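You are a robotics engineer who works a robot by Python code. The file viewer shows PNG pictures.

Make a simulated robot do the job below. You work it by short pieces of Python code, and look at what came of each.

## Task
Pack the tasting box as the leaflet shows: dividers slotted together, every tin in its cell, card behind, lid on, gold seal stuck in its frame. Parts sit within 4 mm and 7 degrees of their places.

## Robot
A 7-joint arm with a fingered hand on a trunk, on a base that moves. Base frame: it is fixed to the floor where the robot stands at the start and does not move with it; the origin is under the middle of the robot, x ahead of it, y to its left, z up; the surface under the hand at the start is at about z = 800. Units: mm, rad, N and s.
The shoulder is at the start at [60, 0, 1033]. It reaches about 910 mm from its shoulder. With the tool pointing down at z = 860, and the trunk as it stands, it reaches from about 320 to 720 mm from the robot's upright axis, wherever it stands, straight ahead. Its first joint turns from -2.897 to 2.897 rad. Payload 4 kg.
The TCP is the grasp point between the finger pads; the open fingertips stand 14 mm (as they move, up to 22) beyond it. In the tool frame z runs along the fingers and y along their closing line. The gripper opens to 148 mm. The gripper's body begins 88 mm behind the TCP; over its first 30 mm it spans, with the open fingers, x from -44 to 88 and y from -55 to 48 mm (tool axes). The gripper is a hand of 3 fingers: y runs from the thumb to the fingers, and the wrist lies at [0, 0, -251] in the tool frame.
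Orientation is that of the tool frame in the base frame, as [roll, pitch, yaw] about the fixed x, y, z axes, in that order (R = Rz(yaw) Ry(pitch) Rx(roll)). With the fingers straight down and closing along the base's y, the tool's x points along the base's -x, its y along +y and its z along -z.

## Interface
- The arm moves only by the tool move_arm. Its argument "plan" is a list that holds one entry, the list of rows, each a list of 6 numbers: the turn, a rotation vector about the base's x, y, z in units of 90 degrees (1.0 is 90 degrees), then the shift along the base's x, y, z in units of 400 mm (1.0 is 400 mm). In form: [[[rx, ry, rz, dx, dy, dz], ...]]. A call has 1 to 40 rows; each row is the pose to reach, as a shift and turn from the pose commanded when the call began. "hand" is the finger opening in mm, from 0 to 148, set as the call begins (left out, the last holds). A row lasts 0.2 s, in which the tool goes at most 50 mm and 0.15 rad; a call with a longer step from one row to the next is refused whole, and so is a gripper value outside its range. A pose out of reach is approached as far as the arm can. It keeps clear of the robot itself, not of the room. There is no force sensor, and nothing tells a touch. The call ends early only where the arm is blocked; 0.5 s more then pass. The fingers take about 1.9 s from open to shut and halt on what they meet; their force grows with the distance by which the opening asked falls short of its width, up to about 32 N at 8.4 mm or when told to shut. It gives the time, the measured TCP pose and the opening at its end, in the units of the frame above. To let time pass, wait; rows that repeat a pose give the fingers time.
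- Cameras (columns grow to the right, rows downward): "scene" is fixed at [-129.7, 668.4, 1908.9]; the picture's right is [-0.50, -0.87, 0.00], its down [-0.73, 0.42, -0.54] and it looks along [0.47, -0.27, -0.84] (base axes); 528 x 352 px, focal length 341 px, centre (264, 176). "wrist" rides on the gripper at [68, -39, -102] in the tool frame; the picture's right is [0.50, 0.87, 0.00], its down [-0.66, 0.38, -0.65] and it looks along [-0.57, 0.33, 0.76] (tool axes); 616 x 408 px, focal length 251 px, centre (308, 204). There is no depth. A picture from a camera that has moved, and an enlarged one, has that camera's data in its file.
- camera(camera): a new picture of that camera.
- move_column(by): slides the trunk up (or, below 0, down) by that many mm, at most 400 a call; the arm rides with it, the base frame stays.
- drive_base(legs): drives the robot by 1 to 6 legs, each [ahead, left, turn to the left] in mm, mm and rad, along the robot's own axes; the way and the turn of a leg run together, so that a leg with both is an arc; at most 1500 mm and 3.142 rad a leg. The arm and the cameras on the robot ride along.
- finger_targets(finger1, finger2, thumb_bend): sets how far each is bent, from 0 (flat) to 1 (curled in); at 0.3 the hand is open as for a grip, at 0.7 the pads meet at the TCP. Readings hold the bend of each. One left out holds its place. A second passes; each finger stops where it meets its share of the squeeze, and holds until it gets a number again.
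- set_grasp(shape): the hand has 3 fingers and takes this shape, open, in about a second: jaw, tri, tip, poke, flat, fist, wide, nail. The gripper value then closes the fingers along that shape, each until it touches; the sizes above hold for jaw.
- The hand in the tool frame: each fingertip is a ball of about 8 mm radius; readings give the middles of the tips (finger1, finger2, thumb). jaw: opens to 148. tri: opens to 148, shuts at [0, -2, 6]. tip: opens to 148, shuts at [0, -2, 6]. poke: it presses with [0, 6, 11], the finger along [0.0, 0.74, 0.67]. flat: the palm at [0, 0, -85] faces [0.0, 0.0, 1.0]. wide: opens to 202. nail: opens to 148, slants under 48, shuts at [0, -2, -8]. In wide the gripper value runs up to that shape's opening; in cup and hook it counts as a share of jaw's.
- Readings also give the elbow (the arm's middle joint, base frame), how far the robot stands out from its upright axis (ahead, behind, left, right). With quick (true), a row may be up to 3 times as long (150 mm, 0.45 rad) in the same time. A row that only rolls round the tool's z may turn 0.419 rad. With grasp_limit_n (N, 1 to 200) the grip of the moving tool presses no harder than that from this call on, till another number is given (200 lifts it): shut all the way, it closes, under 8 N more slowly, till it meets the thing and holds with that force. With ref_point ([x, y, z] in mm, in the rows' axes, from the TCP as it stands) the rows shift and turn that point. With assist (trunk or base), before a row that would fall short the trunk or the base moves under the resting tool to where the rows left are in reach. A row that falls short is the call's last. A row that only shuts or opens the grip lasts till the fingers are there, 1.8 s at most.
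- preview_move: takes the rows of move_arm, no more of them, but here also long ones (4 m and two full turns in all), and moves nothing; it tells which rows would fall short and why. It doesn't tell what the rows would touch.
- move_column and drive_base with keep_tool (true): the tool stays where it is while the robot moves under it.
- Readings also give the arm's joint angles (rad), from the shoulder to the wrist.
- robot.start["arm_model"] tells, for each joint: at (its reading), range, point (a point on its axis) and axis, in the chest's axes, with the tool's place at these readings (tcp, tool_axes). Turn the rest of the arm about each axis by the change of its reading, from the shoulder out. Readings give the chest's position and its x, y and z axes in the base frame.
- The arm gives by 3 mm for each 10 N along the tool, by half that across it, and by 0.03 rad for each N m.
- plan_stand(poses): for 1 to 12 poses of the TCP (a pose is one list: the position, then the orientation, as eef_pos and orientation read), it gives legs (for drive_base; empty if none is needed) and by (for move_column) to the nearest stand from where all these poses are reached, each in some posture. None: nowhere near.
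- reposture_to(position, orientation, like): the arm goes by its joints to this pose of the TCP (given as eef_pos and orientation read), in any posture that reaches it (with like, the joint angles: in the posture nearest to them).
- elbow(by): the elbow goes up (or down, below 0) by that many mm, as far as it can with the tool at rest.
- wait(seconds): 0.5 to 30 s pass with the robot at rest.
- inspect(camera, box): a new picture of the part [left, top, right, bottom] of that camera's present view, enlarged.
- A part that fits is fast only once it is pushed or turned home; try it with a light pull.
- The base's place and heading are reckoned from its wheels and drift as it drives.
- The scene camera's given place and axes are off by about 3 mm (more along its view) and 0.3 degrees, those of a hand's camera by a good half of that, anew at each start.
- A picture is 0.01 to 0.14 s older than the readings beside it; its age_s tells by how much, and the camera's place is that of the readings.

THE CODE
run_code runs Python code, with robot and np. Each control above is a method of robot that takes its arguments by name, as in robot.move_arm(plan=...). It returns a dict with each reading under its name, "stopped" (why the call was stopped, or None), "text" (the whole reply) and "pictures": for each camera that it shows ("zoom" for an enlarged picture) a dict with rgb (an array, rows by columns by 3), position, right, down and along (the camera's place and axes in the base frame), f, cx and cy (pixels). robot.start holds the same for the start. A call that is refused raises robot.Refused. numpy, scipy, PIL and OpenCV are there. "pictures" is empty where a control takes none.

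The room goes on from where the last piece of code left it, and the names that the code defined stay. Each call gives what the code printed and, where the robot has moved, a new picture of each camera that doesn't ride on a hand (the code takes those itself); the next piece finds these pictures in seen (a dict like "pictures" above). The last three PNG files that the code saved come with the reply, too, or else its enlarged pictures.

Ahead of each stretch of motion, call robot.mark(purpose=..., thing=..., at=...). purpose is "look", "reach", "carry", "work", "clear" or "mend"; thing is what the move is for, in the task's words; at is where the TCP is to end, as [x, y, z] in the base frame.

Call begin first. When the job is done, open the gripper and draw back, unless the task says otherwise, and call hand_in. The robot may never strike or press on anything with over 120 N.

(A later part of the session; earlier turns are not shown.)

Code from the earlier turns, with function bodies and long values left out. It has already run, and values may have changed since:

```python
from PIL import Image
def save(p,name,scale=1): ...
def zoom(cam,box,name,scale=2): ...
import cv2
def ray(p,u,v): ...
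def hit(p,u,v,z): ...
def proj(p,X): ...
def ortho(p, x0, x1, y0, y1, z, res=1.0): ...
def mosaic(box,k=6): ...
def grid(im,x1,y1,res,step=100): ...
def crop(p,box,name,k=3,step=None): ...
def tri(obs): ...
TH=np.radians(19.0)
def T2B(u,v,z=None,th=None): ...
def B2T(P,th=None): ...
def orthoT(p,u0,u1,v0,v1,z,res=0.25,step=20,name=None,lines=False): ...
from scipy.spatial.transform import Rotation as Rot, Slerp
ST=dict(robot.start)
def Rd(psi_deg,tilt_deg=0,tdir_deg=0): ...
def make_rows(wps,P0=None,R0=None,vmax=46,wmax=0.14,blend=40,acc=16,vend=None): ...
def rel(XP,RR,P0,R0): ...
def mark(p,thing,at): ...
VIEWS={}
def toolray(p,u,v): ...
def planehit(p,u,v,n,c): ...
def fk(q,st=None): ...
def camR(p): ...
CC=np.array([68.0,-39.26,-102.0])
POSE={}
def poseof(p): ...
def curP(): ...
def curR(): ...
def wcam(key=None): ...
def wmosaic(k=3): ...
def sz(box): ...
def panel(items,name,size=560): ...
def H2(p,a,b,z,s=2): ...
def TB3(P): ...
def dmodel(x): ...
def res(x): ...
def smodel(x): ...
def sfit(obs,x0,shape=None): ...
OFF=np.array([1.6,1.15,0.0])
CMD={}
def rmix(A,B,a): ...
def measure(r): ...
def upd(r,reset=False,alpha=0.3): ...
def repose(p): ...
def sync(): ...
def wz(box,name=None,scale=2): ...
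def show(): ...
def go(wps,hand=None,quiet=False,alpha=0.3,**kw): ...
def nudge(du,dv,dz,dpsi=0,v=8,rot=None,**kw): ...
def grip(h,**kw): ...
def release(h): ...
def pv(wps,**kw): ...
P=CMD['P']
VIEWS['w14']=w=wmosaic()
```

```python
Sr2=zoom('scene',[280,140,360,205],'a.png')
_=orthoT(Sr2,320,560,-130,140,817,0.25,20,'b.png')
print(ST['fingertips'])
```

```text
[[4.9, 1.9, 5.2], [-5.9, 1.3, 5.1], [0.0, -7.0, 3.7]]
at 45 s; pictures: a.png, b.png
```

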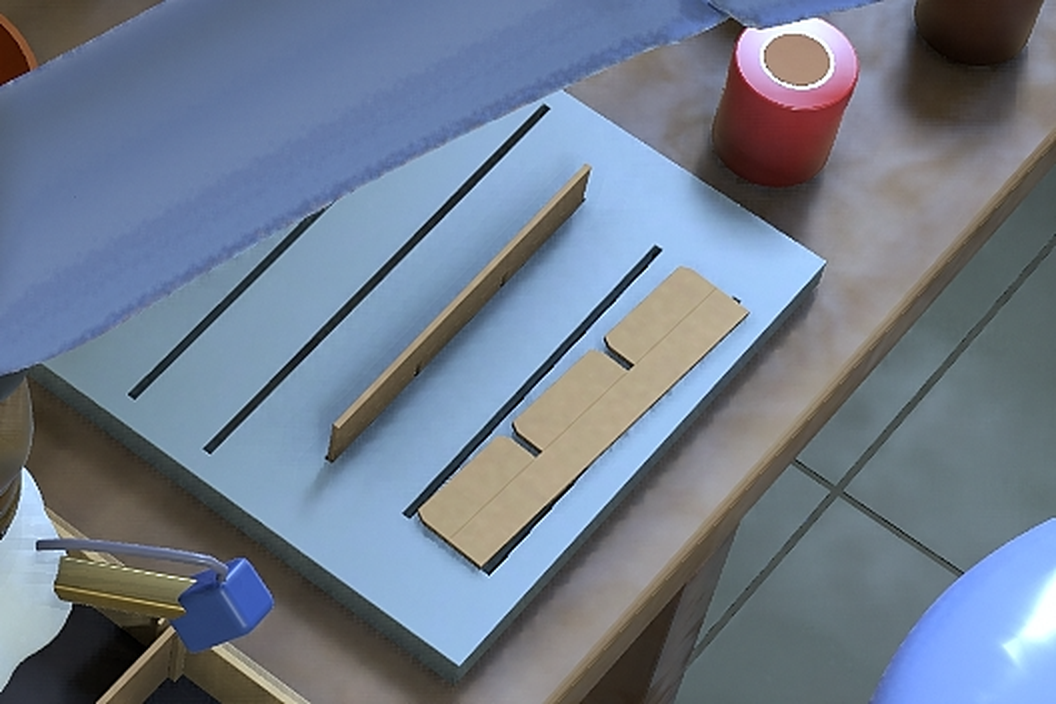

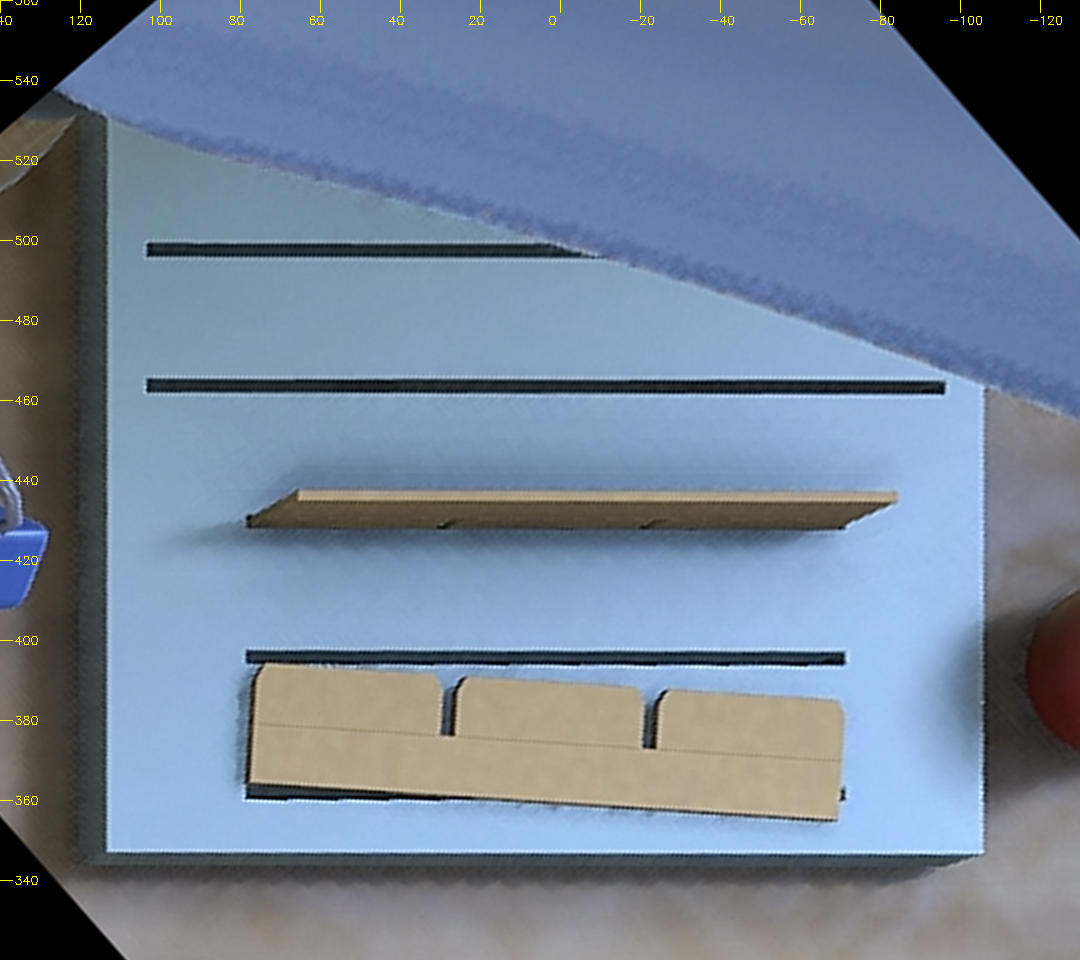

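```python
mark('reach','short divider',T2B(432.7,4.3,834))
P=CMD['P']
go([(P+[0,0,10],None),(T2B(432.8,4.3,882),Rd(-0.3)),(T2B(432.8,4.3,858),None,14)],blend=18,hand=20)
w=wmosaic(); _=orthoT(w,340,470,-110,110,836.7,0.2,20,'b.png')
```

```text
t 49.1 T [433.8   4.1 858.2] err [ 1.3 -0.2  0.2] psi -0.38 zaxisT [ 0.0032 -0.0011 -1.    ] open 19.4 q [-0.379, 0.34, 0.016, 2.126, -0.007, 0.674, 0.075] stop None
at 49 s; pictures: scene, b.png
```

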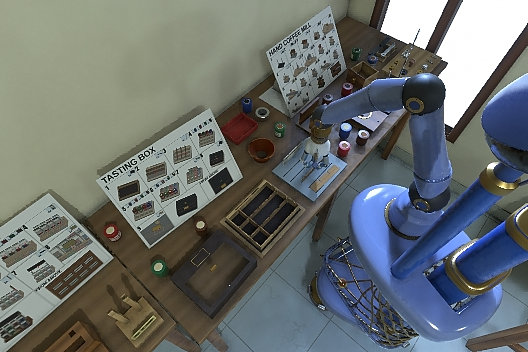

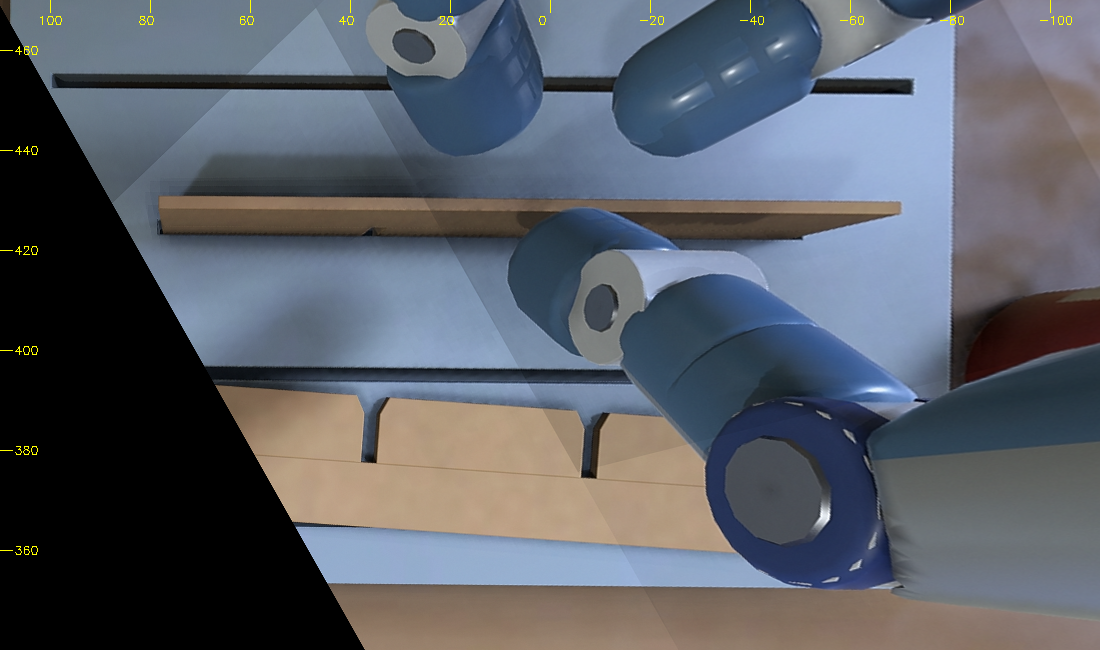

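```python
VIEWS['w15']=w
nudge(-1.8,-0.2,-24.4,v=10)
mark('carry','short divider',T2B(446,274.5,839))
grip(0,grasp_limit_n=15)
w=wmosaic(); _=orthoT(w,340,470,-110,110,836.7,0.2,20,'b.png')
za=wz([250,130,370,230],'a.png')
```

```text
t 50.1 T [432.6   4.7 833.6] err [ 1.6  0.8 -0.1] psi -0.26 zaxisT [ 0.0017 -0.0012 -1.    ] open 19.4 q [-0.379, 0.394, 0.016, 2.145, -0.009, 0.6, 0.075] stop None
opening 3.0 tips [[7.6, 4.6, 6.1], [-6.9, 4.1, 6.1], [-0.2, -10.3, 5.7]] stop None
at 51 s; pictures: scene, b.png, a.png
```

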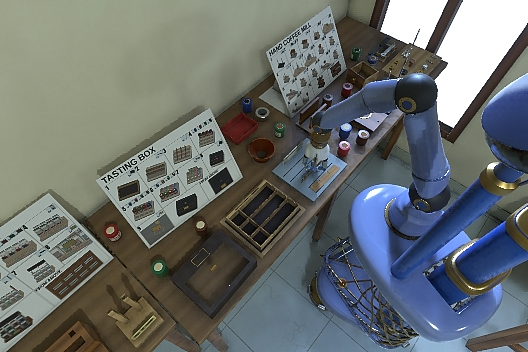

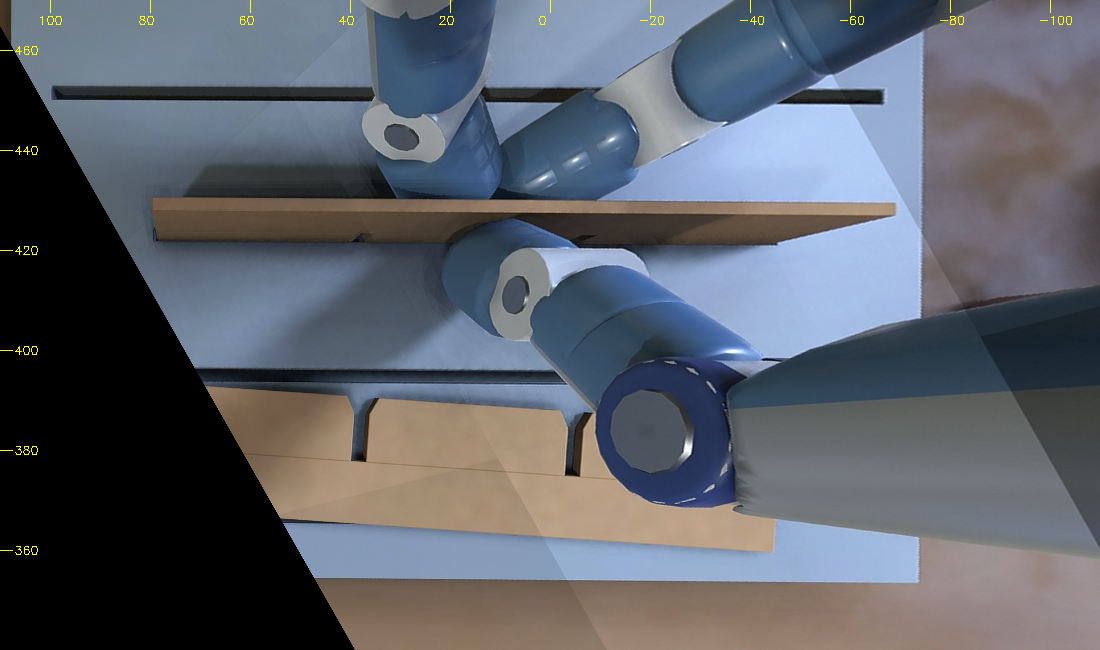

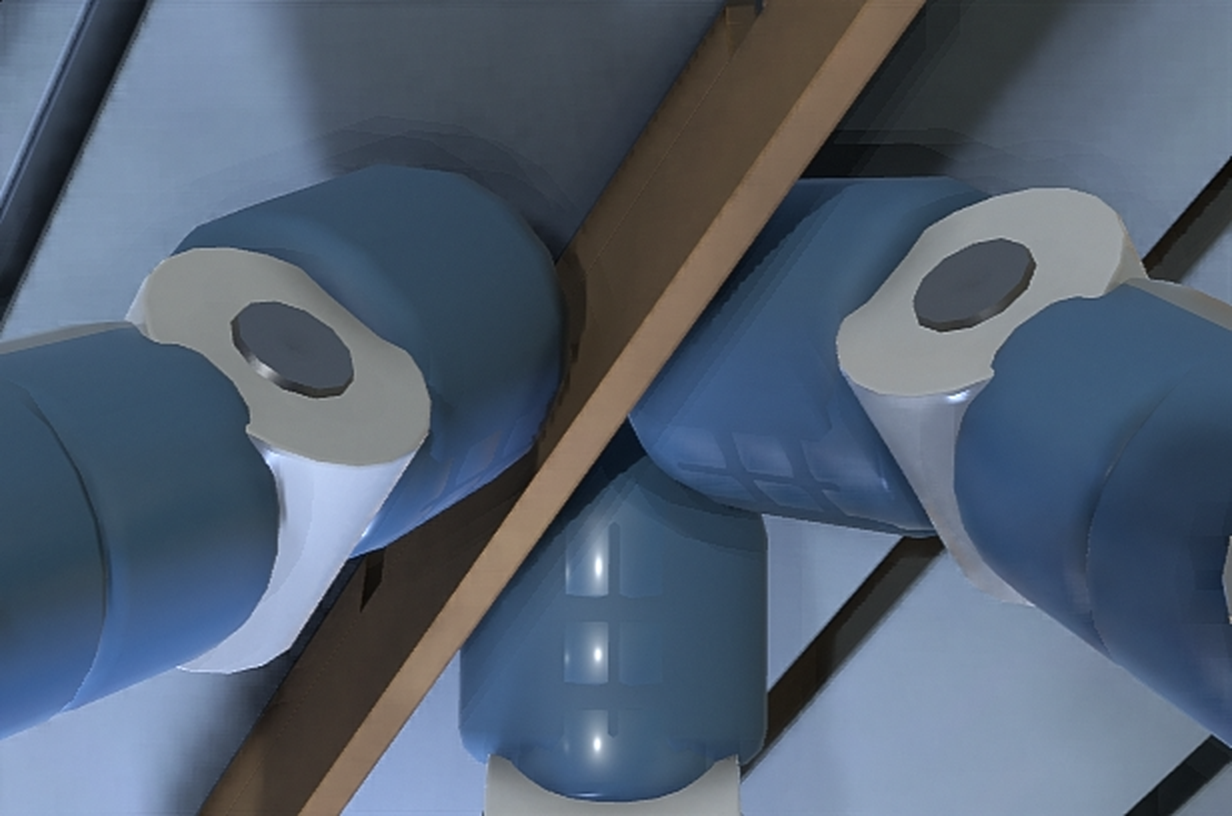

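```python
r=upd(robot.wait(seconds=0.5),alpha=0); print(ST['time'],ST['opening'],ST['fingertips'])
za=wz([250,130,370,230],'a.png',1.3)
nudge(0,0,5,v=5); print(ST['fingertips'])
za=wz([250,130,370,230],'b.png',1.3)
w=wmosaic(); _=orthoT(w,340,470,-110,110,curP()[2]+3.1,0.2,20,'c.png')
```

```text
51.7 0.1 [[4.4, 3.9, 5.1], [-6.5, 5.8, 4.3], [-0.5, -8.4, 5.2]]
t 52.4 T [431.8   3.5 839.1] err [-0.1 -1.   0.6] psi -0.33 zaxisT [ 4.e-03 -2.e-04 -1.e+00] open 0.1 q [-0.379, 0.38, 0.016, 2.145, -0.009, 0.613, 0.075] stop None
[[4.8, 5.0, 4.9], [-6.5, 5.8, 4.3], [-0.5, -8.4, 5.2]]
at 52 s; pictures: scene, a.png, b.png, c.png
```

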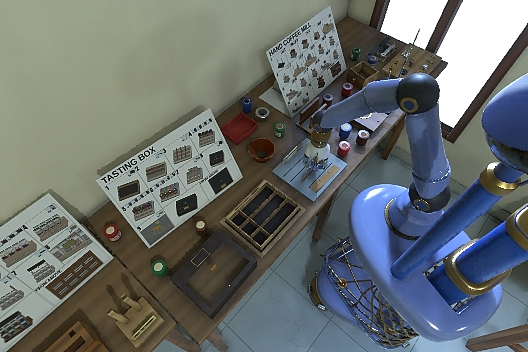

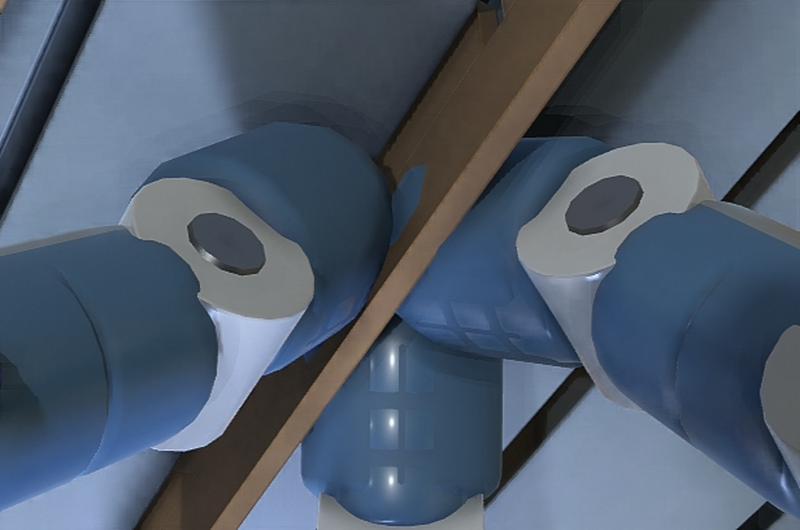

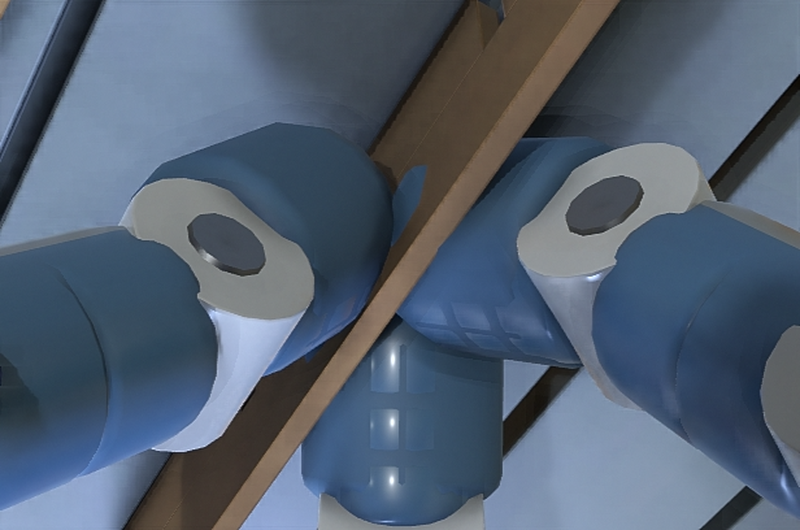

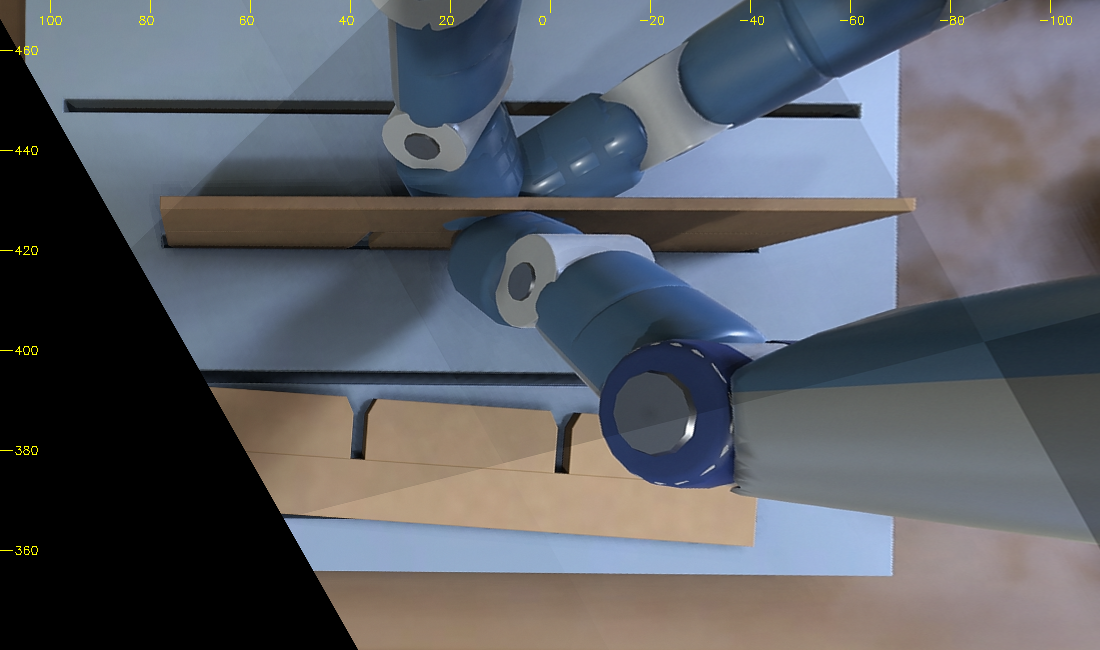

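```python
def grip(h,**kw):
    r=robot.move_arm(plan=[[[0]*6]],hand=h,**kw)
    r=upd(robot.wait(seconds=0.5),alpha=0); print('opening',ST['opening'],'tips',ST['fingertips'],'stop',r['stopped']); return r
P=CMD['P']
go([(P+[0,0,10],None,10),(P+[0,0,45],None),(T2B(445.5,274.4,885),Rd(89.7)),(T2B(445.5,274.4,869),None,10)],blend=[5,15,12])
print(ST['fingertips'])
VIEWS['w16']=w=wmosaic()
_=orthoT(w,360,540,180,340,838.7,0.2,20,'c.png')
za=wz([310,20,460,145],'a.png')
zb=wz([230,190,320,275],'b.png')
```

```text
t 56.2 T [444.6 275.4 869. ] err [-1.1  1.3  0. ] psi 89.29 zaxisT [ 0.0015 -0.0027 -1.    ] open 0.3 q [-0.674, 0.614, 0.419, 1.676, -0.304, 0.918, -0.677] stop None
[[4.8, 1.5, 4.8], [-6.1, 1.8, 4.9], [-0.2, -5.2, 4.9]]
at 56 s; pictures: scene, c.png, a.png, b.png
```

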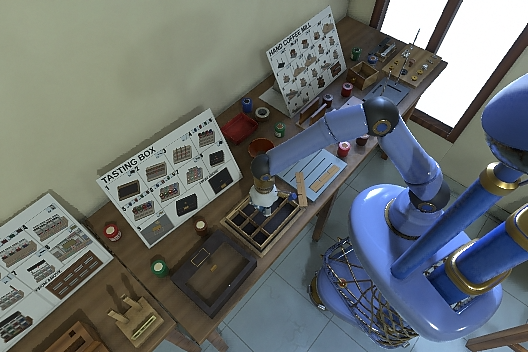

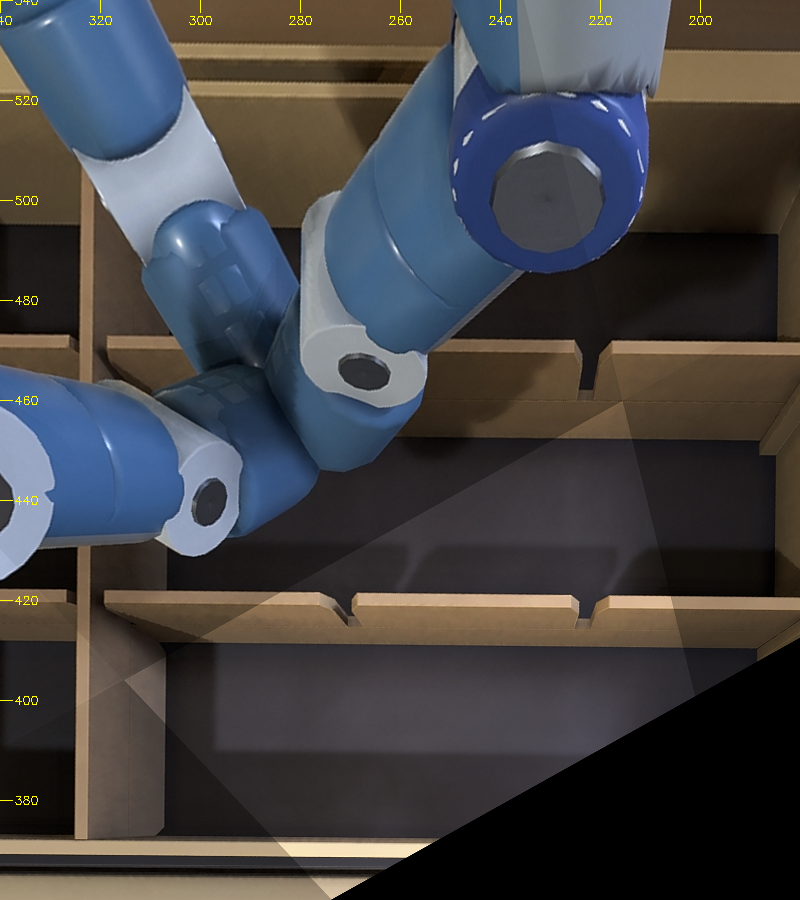

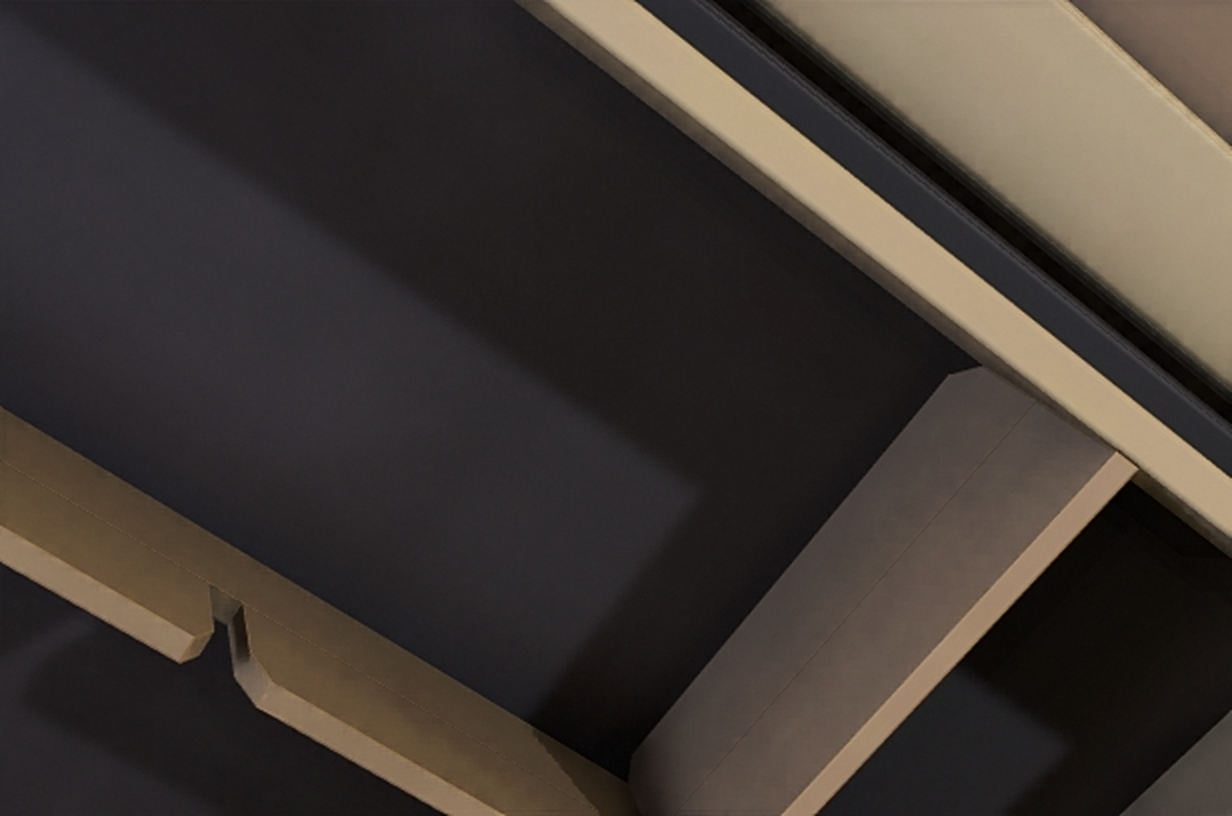

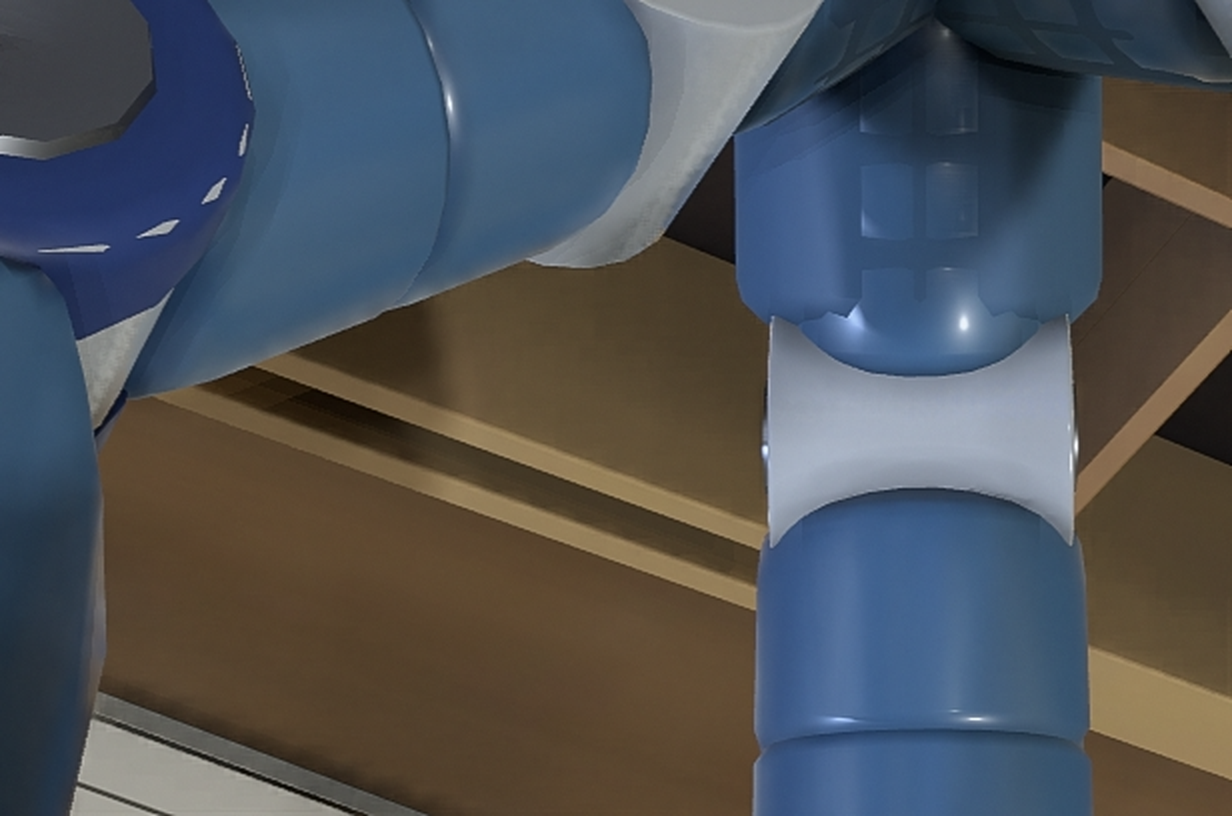

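```python
Sr2=zoom('scene',[270,150,350,215],'a.png')
_=orthoT(Sr2,300,520,-110,200,815,0.25,20,'b.png')
w=wmosaic(); save(w,'c.png',0.7)
```

```text
at 56 s; pictures: a.png, b.png, c.png
```

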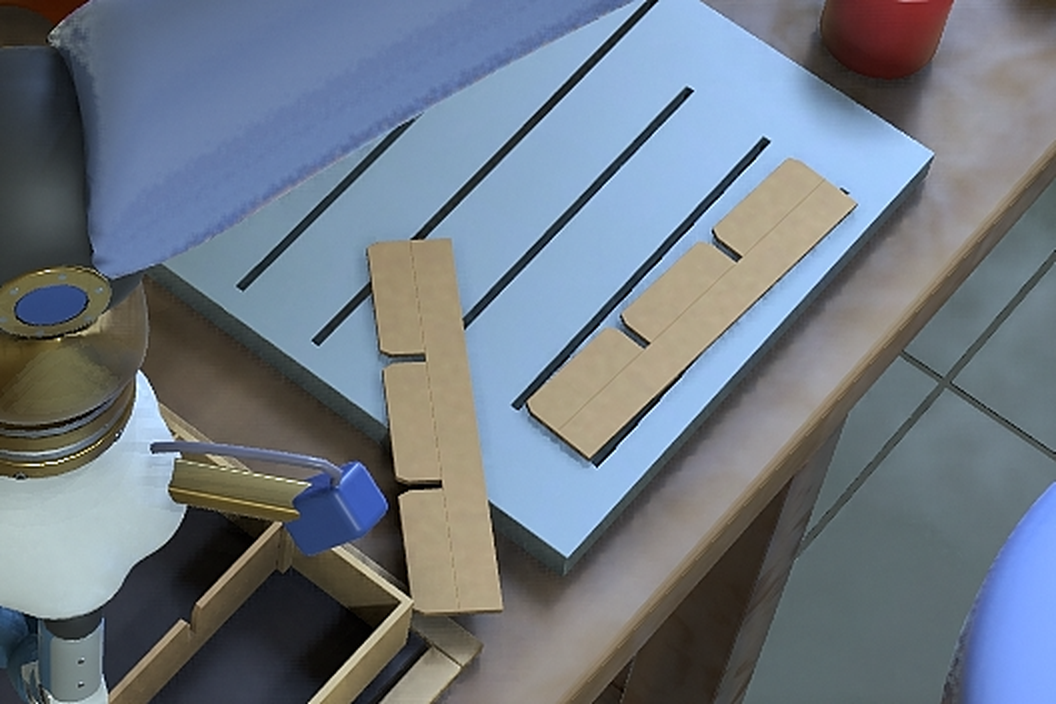

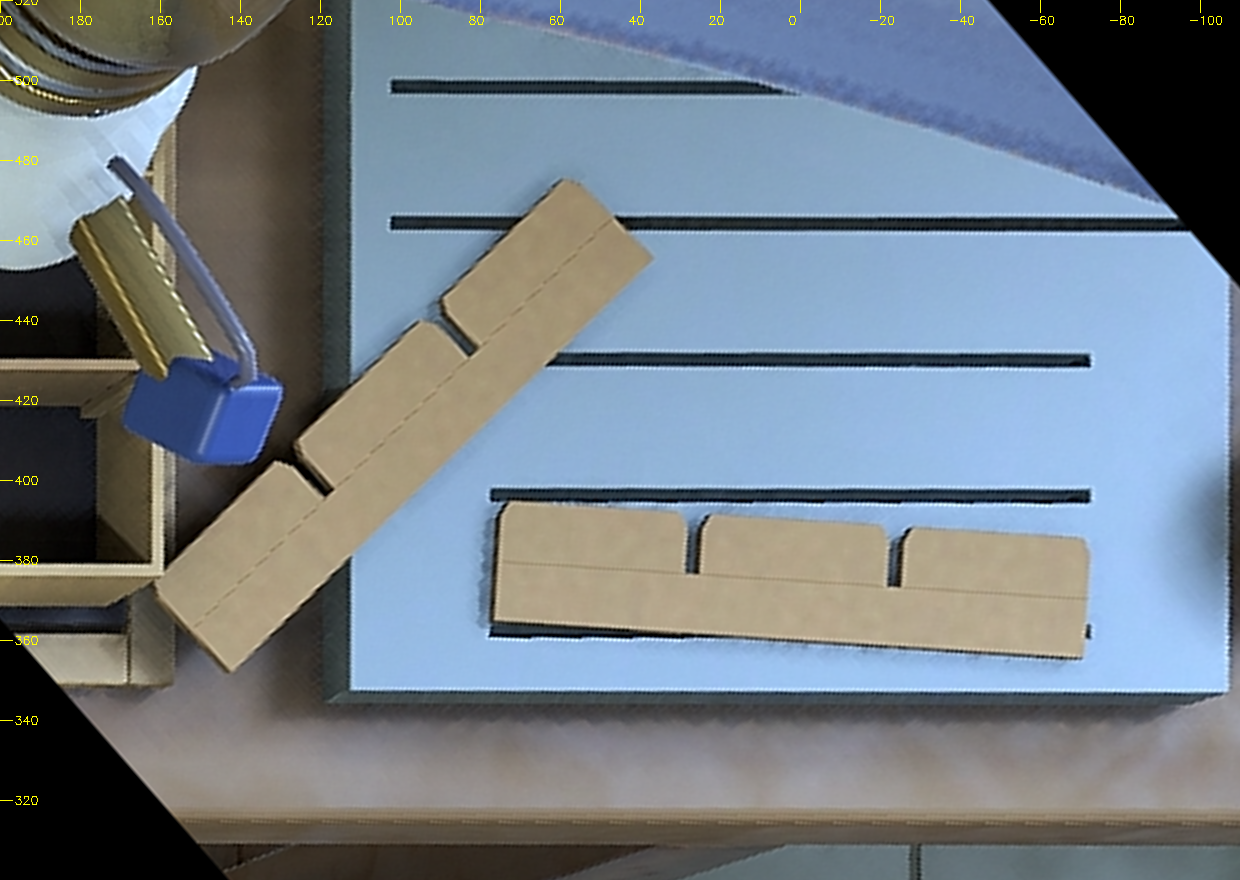

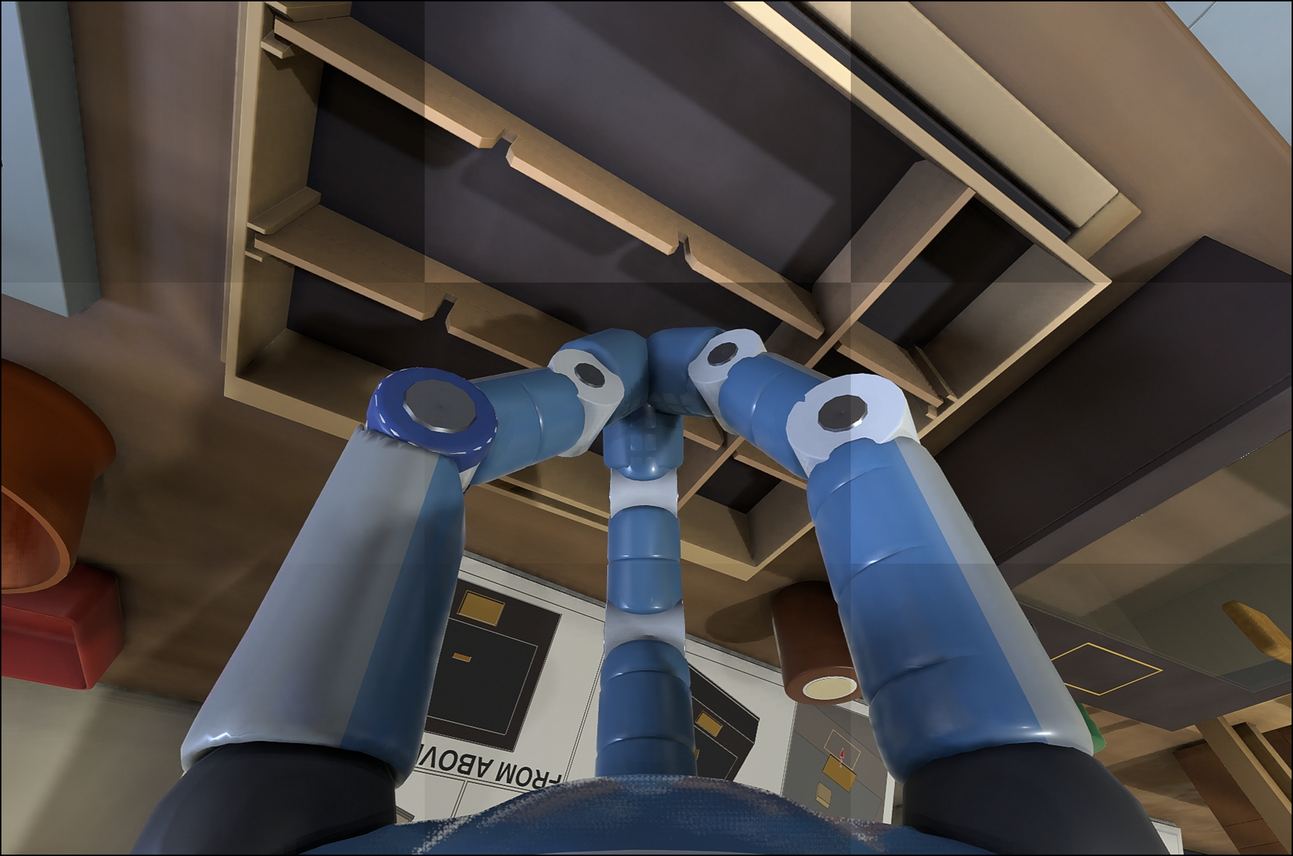

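```python
print(Rd(0,82,0).as_matrix().round(2))
for tgt,tl in (((337,385,858),82),((337,385,858),72)):
    print(tgt,tl)
    pv([(T2B(358,435,900),Rd(0)),(T2B(300,385,900),Rd(0,tl*0.6,0)),(T2B(300,385,865),Rd(0,tl,0)),(T2B(*tgt),None)])
pv([(T2B(447,-100,930),Rd(90)),(T2B(447,-100,870),Rd(90,78,-90)),(T2B(447,-135,854),None)])
pv([(T2B(375,4,900),Rd(176)),(T2B(375,4,820),None)])
save(robot.camera(camera='scene')['pictures']['scene'],'a.png',2.5)
```

```text
[[-0.33  0.13  0.94]
 [ 0.95  0.05  0.32]
 [ 0.    0.99 -0.14]]
(337, 385, 858) 82
25 rows; every row is in reach
fingertips at the last pose, as now bent (base frame): [[197.0, 480.0, 860.0], [201.0, 470.0, 860.0], [198.0, 475.0, 852.0]]
(337, 385, 858) 72
24 rows; every row is in reach
fingertips at the last pose, as now bent (base frame): [[197.0, 480.0, 859.0], [201.0, 470.0, 859.0], [197.0, 475.0, 851.0]]
22 rows; every row is in reach
fingertips at the last pose, as now bent (base frame): [[464.0, 12.0, 852.0], [474.0, 15.0, 852.0], [469.0, 12.0, 859.0]]
15 rows; every row is in reach
fingertips at the last pose, as now bent (base frame): [[353.0, 120.0, 816.0], [350.0, 131.0, 816.0], [360.0, 127.0, 816.0]]
at 56 s; pictures: scene, a.png
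```

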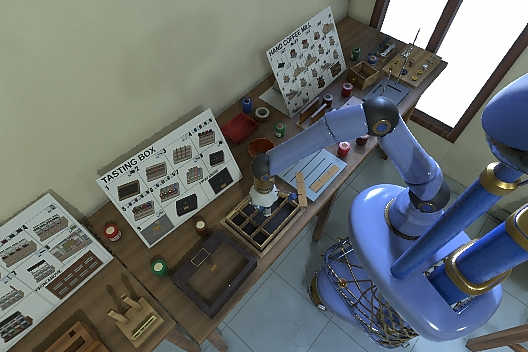

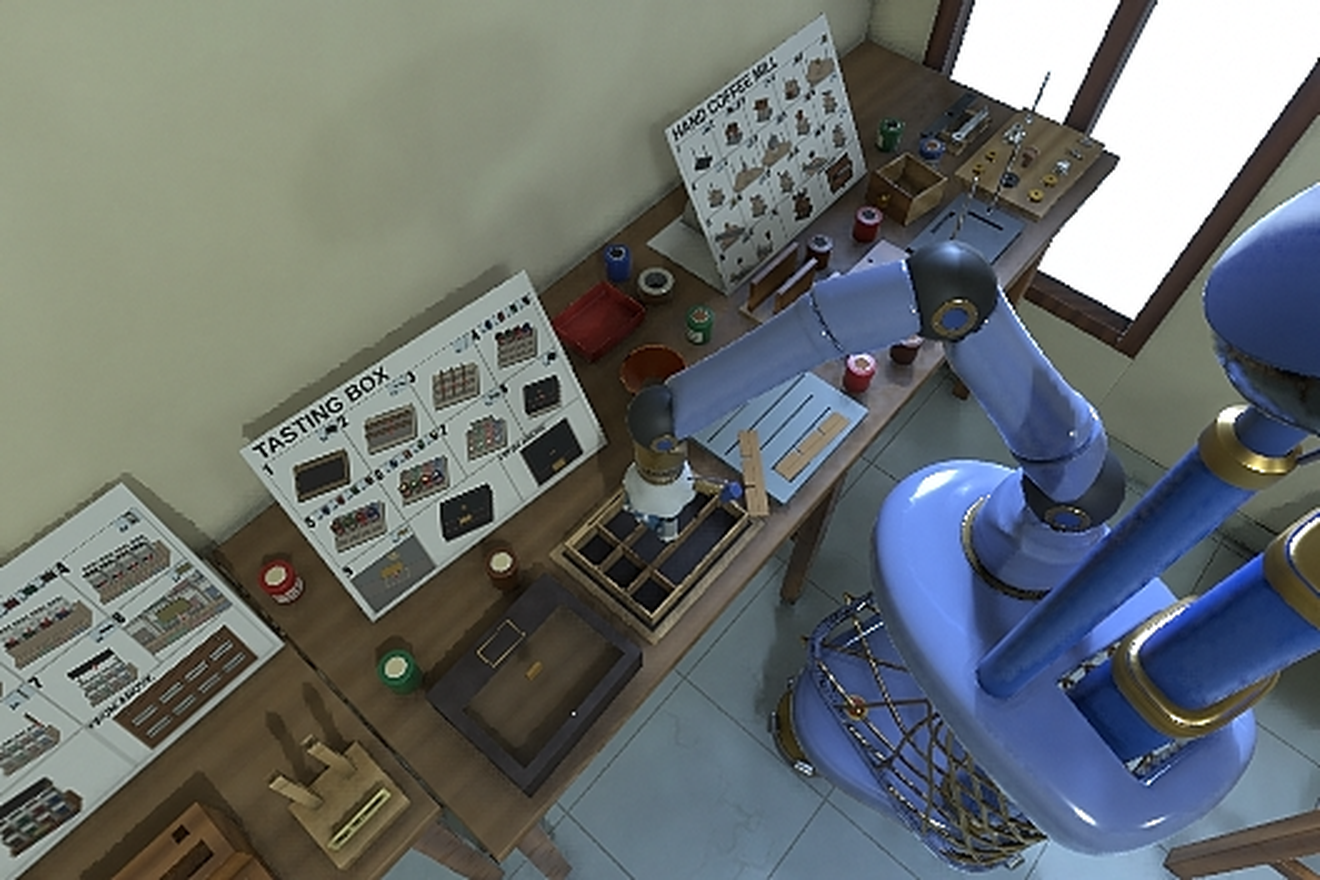

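```python
mark('mend','short divider',T2B(380,3.5,820))
P=CMD['P']
go([(P+[0,0,14],None),(T2B(380,3.2,885),Rd(176))],blend=12)
r=upd(robot.set_grasp(shape='nail'),alpha=0); print(ST['opening'],ST['fingertips'],ST['bend'])
go([(T2B(380,3.2,855),Rd(176),8)],hand=48); print(ST['opening'],ST['fingertips'],ST['bend'])
VIEWS['w17']=w=wmosaic(); save(w,'a.png',0.7)
_=orthoT(w,330,430,-90,100,817.5,0.16,20,'b.png')
zoom('scene',[290,130,370,205],'c.png')
```

```text
t 59.4 T [378.9   1.6 885.3] err [-1.4 -2.   0.4] psi -184.12 zaxisT [-1.0e-04  3.4e-03 -1.0e+00] open 0.3 q [0.291, 0.199, 0.744, 2.29, -0.204, 0.714, -2.803] stop None
138.1 [[64.2, 37.3, 8.2], [-67.6, 38.7, 8.4], [-0.5, -79.4, 7.0]] [0.34, 0.33, 0.33]
t 61.8 T [378.6   3.6 855.5] err [-1.8  0.5  0.6] psi -184.10 zaxisT [ 6.0e-04  3.5e-03 -1.0e+00] open 84.2 q [0.23, 0.286, 0.695, 2.314, -0.311, 0.627, -2.698] stop None
84.2 [[38.9, 22.5, 4.8], [-37.0, 22.1, 3.7], [-0.4, -54.1, 5.6]] [0.5, 0.51, 0.43]
at 62 s; pictures: scene, a.png, b.png, c.png
```

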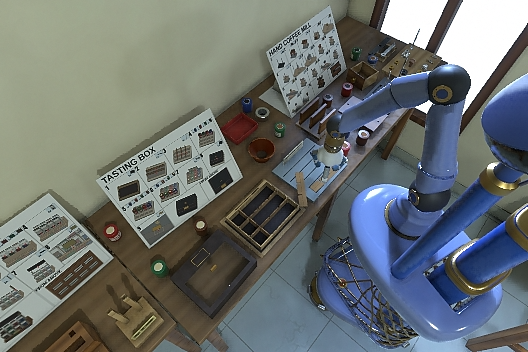

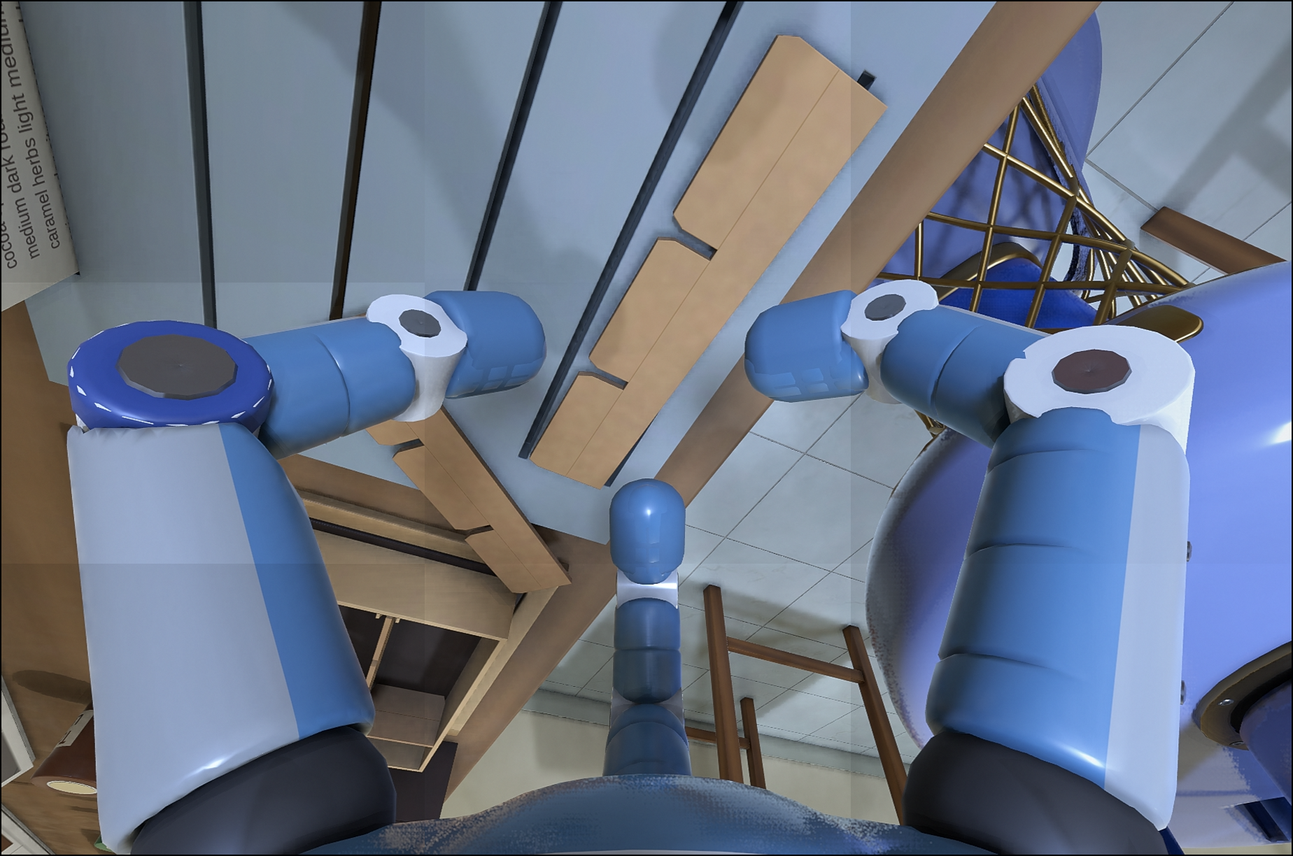

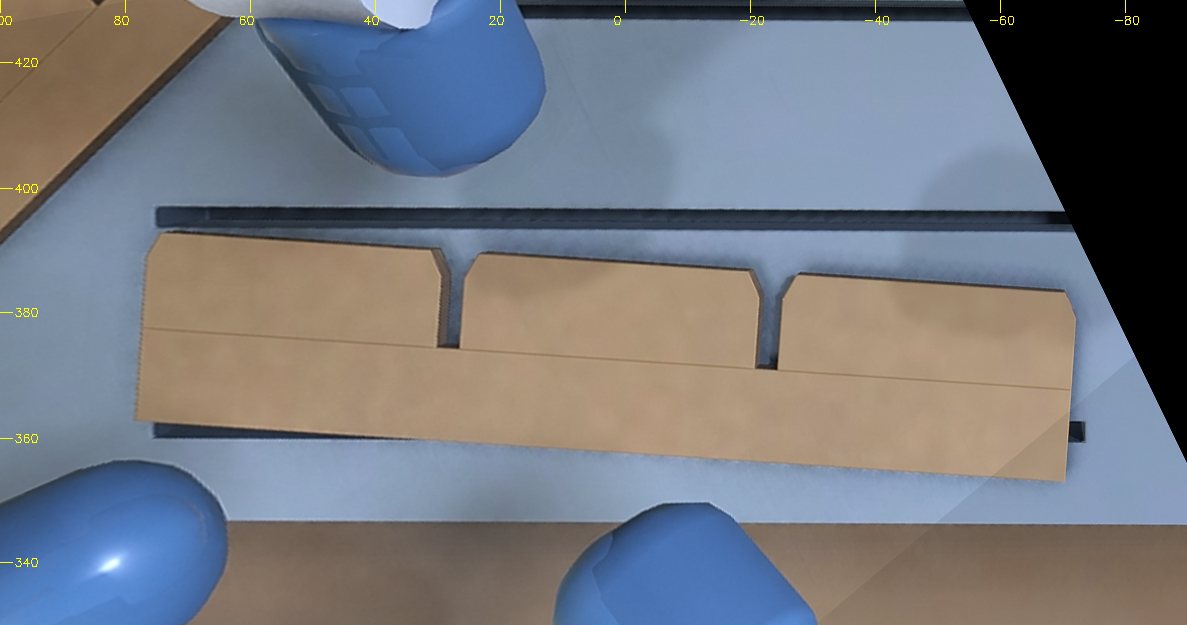

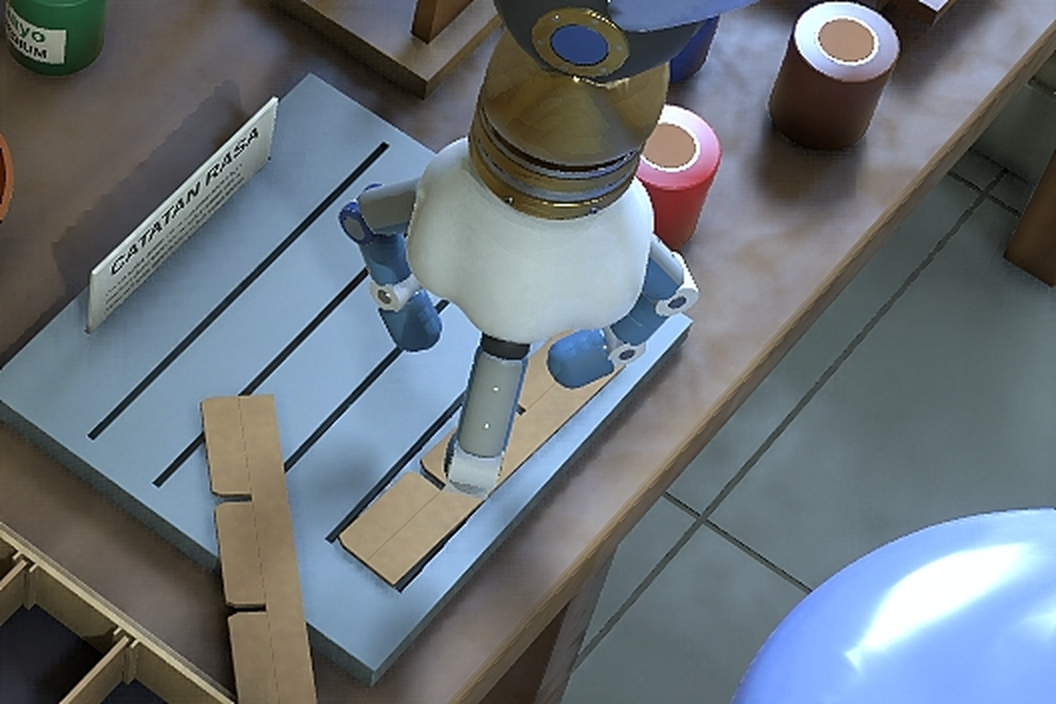

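```python
r=upd(robot.wait(seconds=0.5),alpha=0); print(ST['time'],ST['opening'],ST['fingertips'],ST['bend'])
z=wz([200,110,420,280])
im=cv2.resize(z['rgb'].astype(np.uint8),None,fx=2,fy=2,interpolation=cv2.INTER_CUBIC)
for t in ST['fingertips']:
    X=curP()+curR().apply(t); uv=proj(z,X)*2; dist=(X-z['position'])@z['along']
    cv2.circle(im,tuple(uv.round().astype(int)),int(2*z['f']*8/dist),(255,0,0),1)
Image.fromarray(im).save('a.png')
```

```text
63.0 48.7 [[27.1, 16.0, -8.4], [-28.1, 15.5, -9.3], [0.1, -32.2, -7.6]] [0.61, 0.61, 0.49]
at 63 s; pictures: scene, a.png
```

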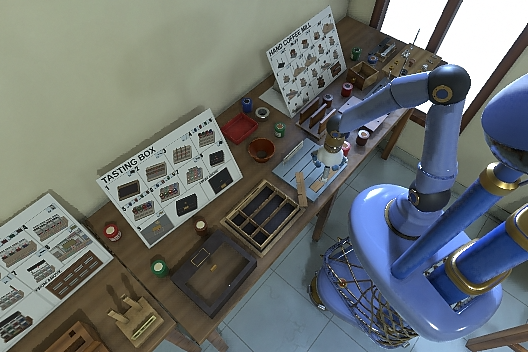

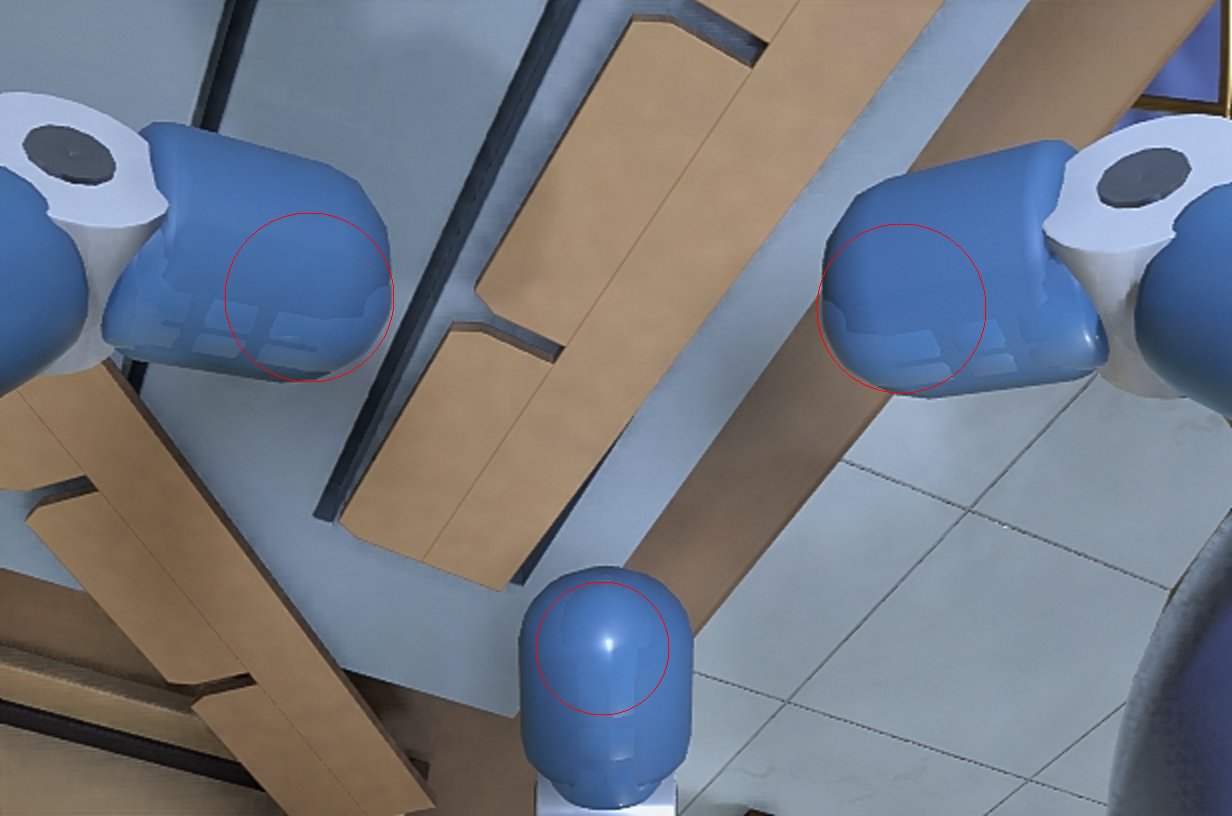

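```python
mark('mend','short divider',T2B(364,3.4,817))
d=T2B(363.8,3.4,826)-curP()
go([(CMD['P']+d*[1,1,0.6],Rd(176.2)),(CMD['P']+d,None,6)],hand=53,blend=8)
r=upd(robot.wait(seconds=0.5),alpha=0); print(ST['opening'],ST['fingertips'],ST['bend'])
def tipview(name,box=[200,110,420,280]):
    z=wz(box)
    im=cv2.resize(z['rgb'].astype(np.uint8),None,fx=2,fy=2,interpolation=cv2.INTER_CUBIC)
    for t in ST['fingertips']:
        X=curP()+curR().apply(t); uv=proj(z,X)*2; dist=(X-z['position'])@z['along']
        cv2.circle(im,tuple(uv.round().astype(int)),int(2*z['f']*8/dist),(255,0,0),1)
    Image.fromarray(im).save(name); return z
z=tipview('a.png')
_=orthoT(z,330,430,-90,100,818.3,0.16,20,'b.png')
print([B2T(curP()+curR().apply(t)).round(1) for t in ST['fingertips']])
```

```text
t 64.3 T [364.2   2.4 826.8] err [-0.6 -0.9  1.3] psi -183.77 zaxisT [-4.0e-04  2.9e-03 -1.0e+00] open 52.3 q [0.178, 0.337, 0.639, 2.381, -0.403, 0.522, -2.621] stop None
52.6 [[30.5, 17.1, -4.6], [-30.0, 17.2, -6.7], [-0.5, -33.5, -4.9]] [0.58, 0.59, 0.48]
[array([345.2, -26.9, 831.4]), array([349.1,  33.5, 833.7]), array([3.978e+02, 7.000e-01, 8.318e+02])]
at 65 s; pictures: scene, a.png, b.png
```

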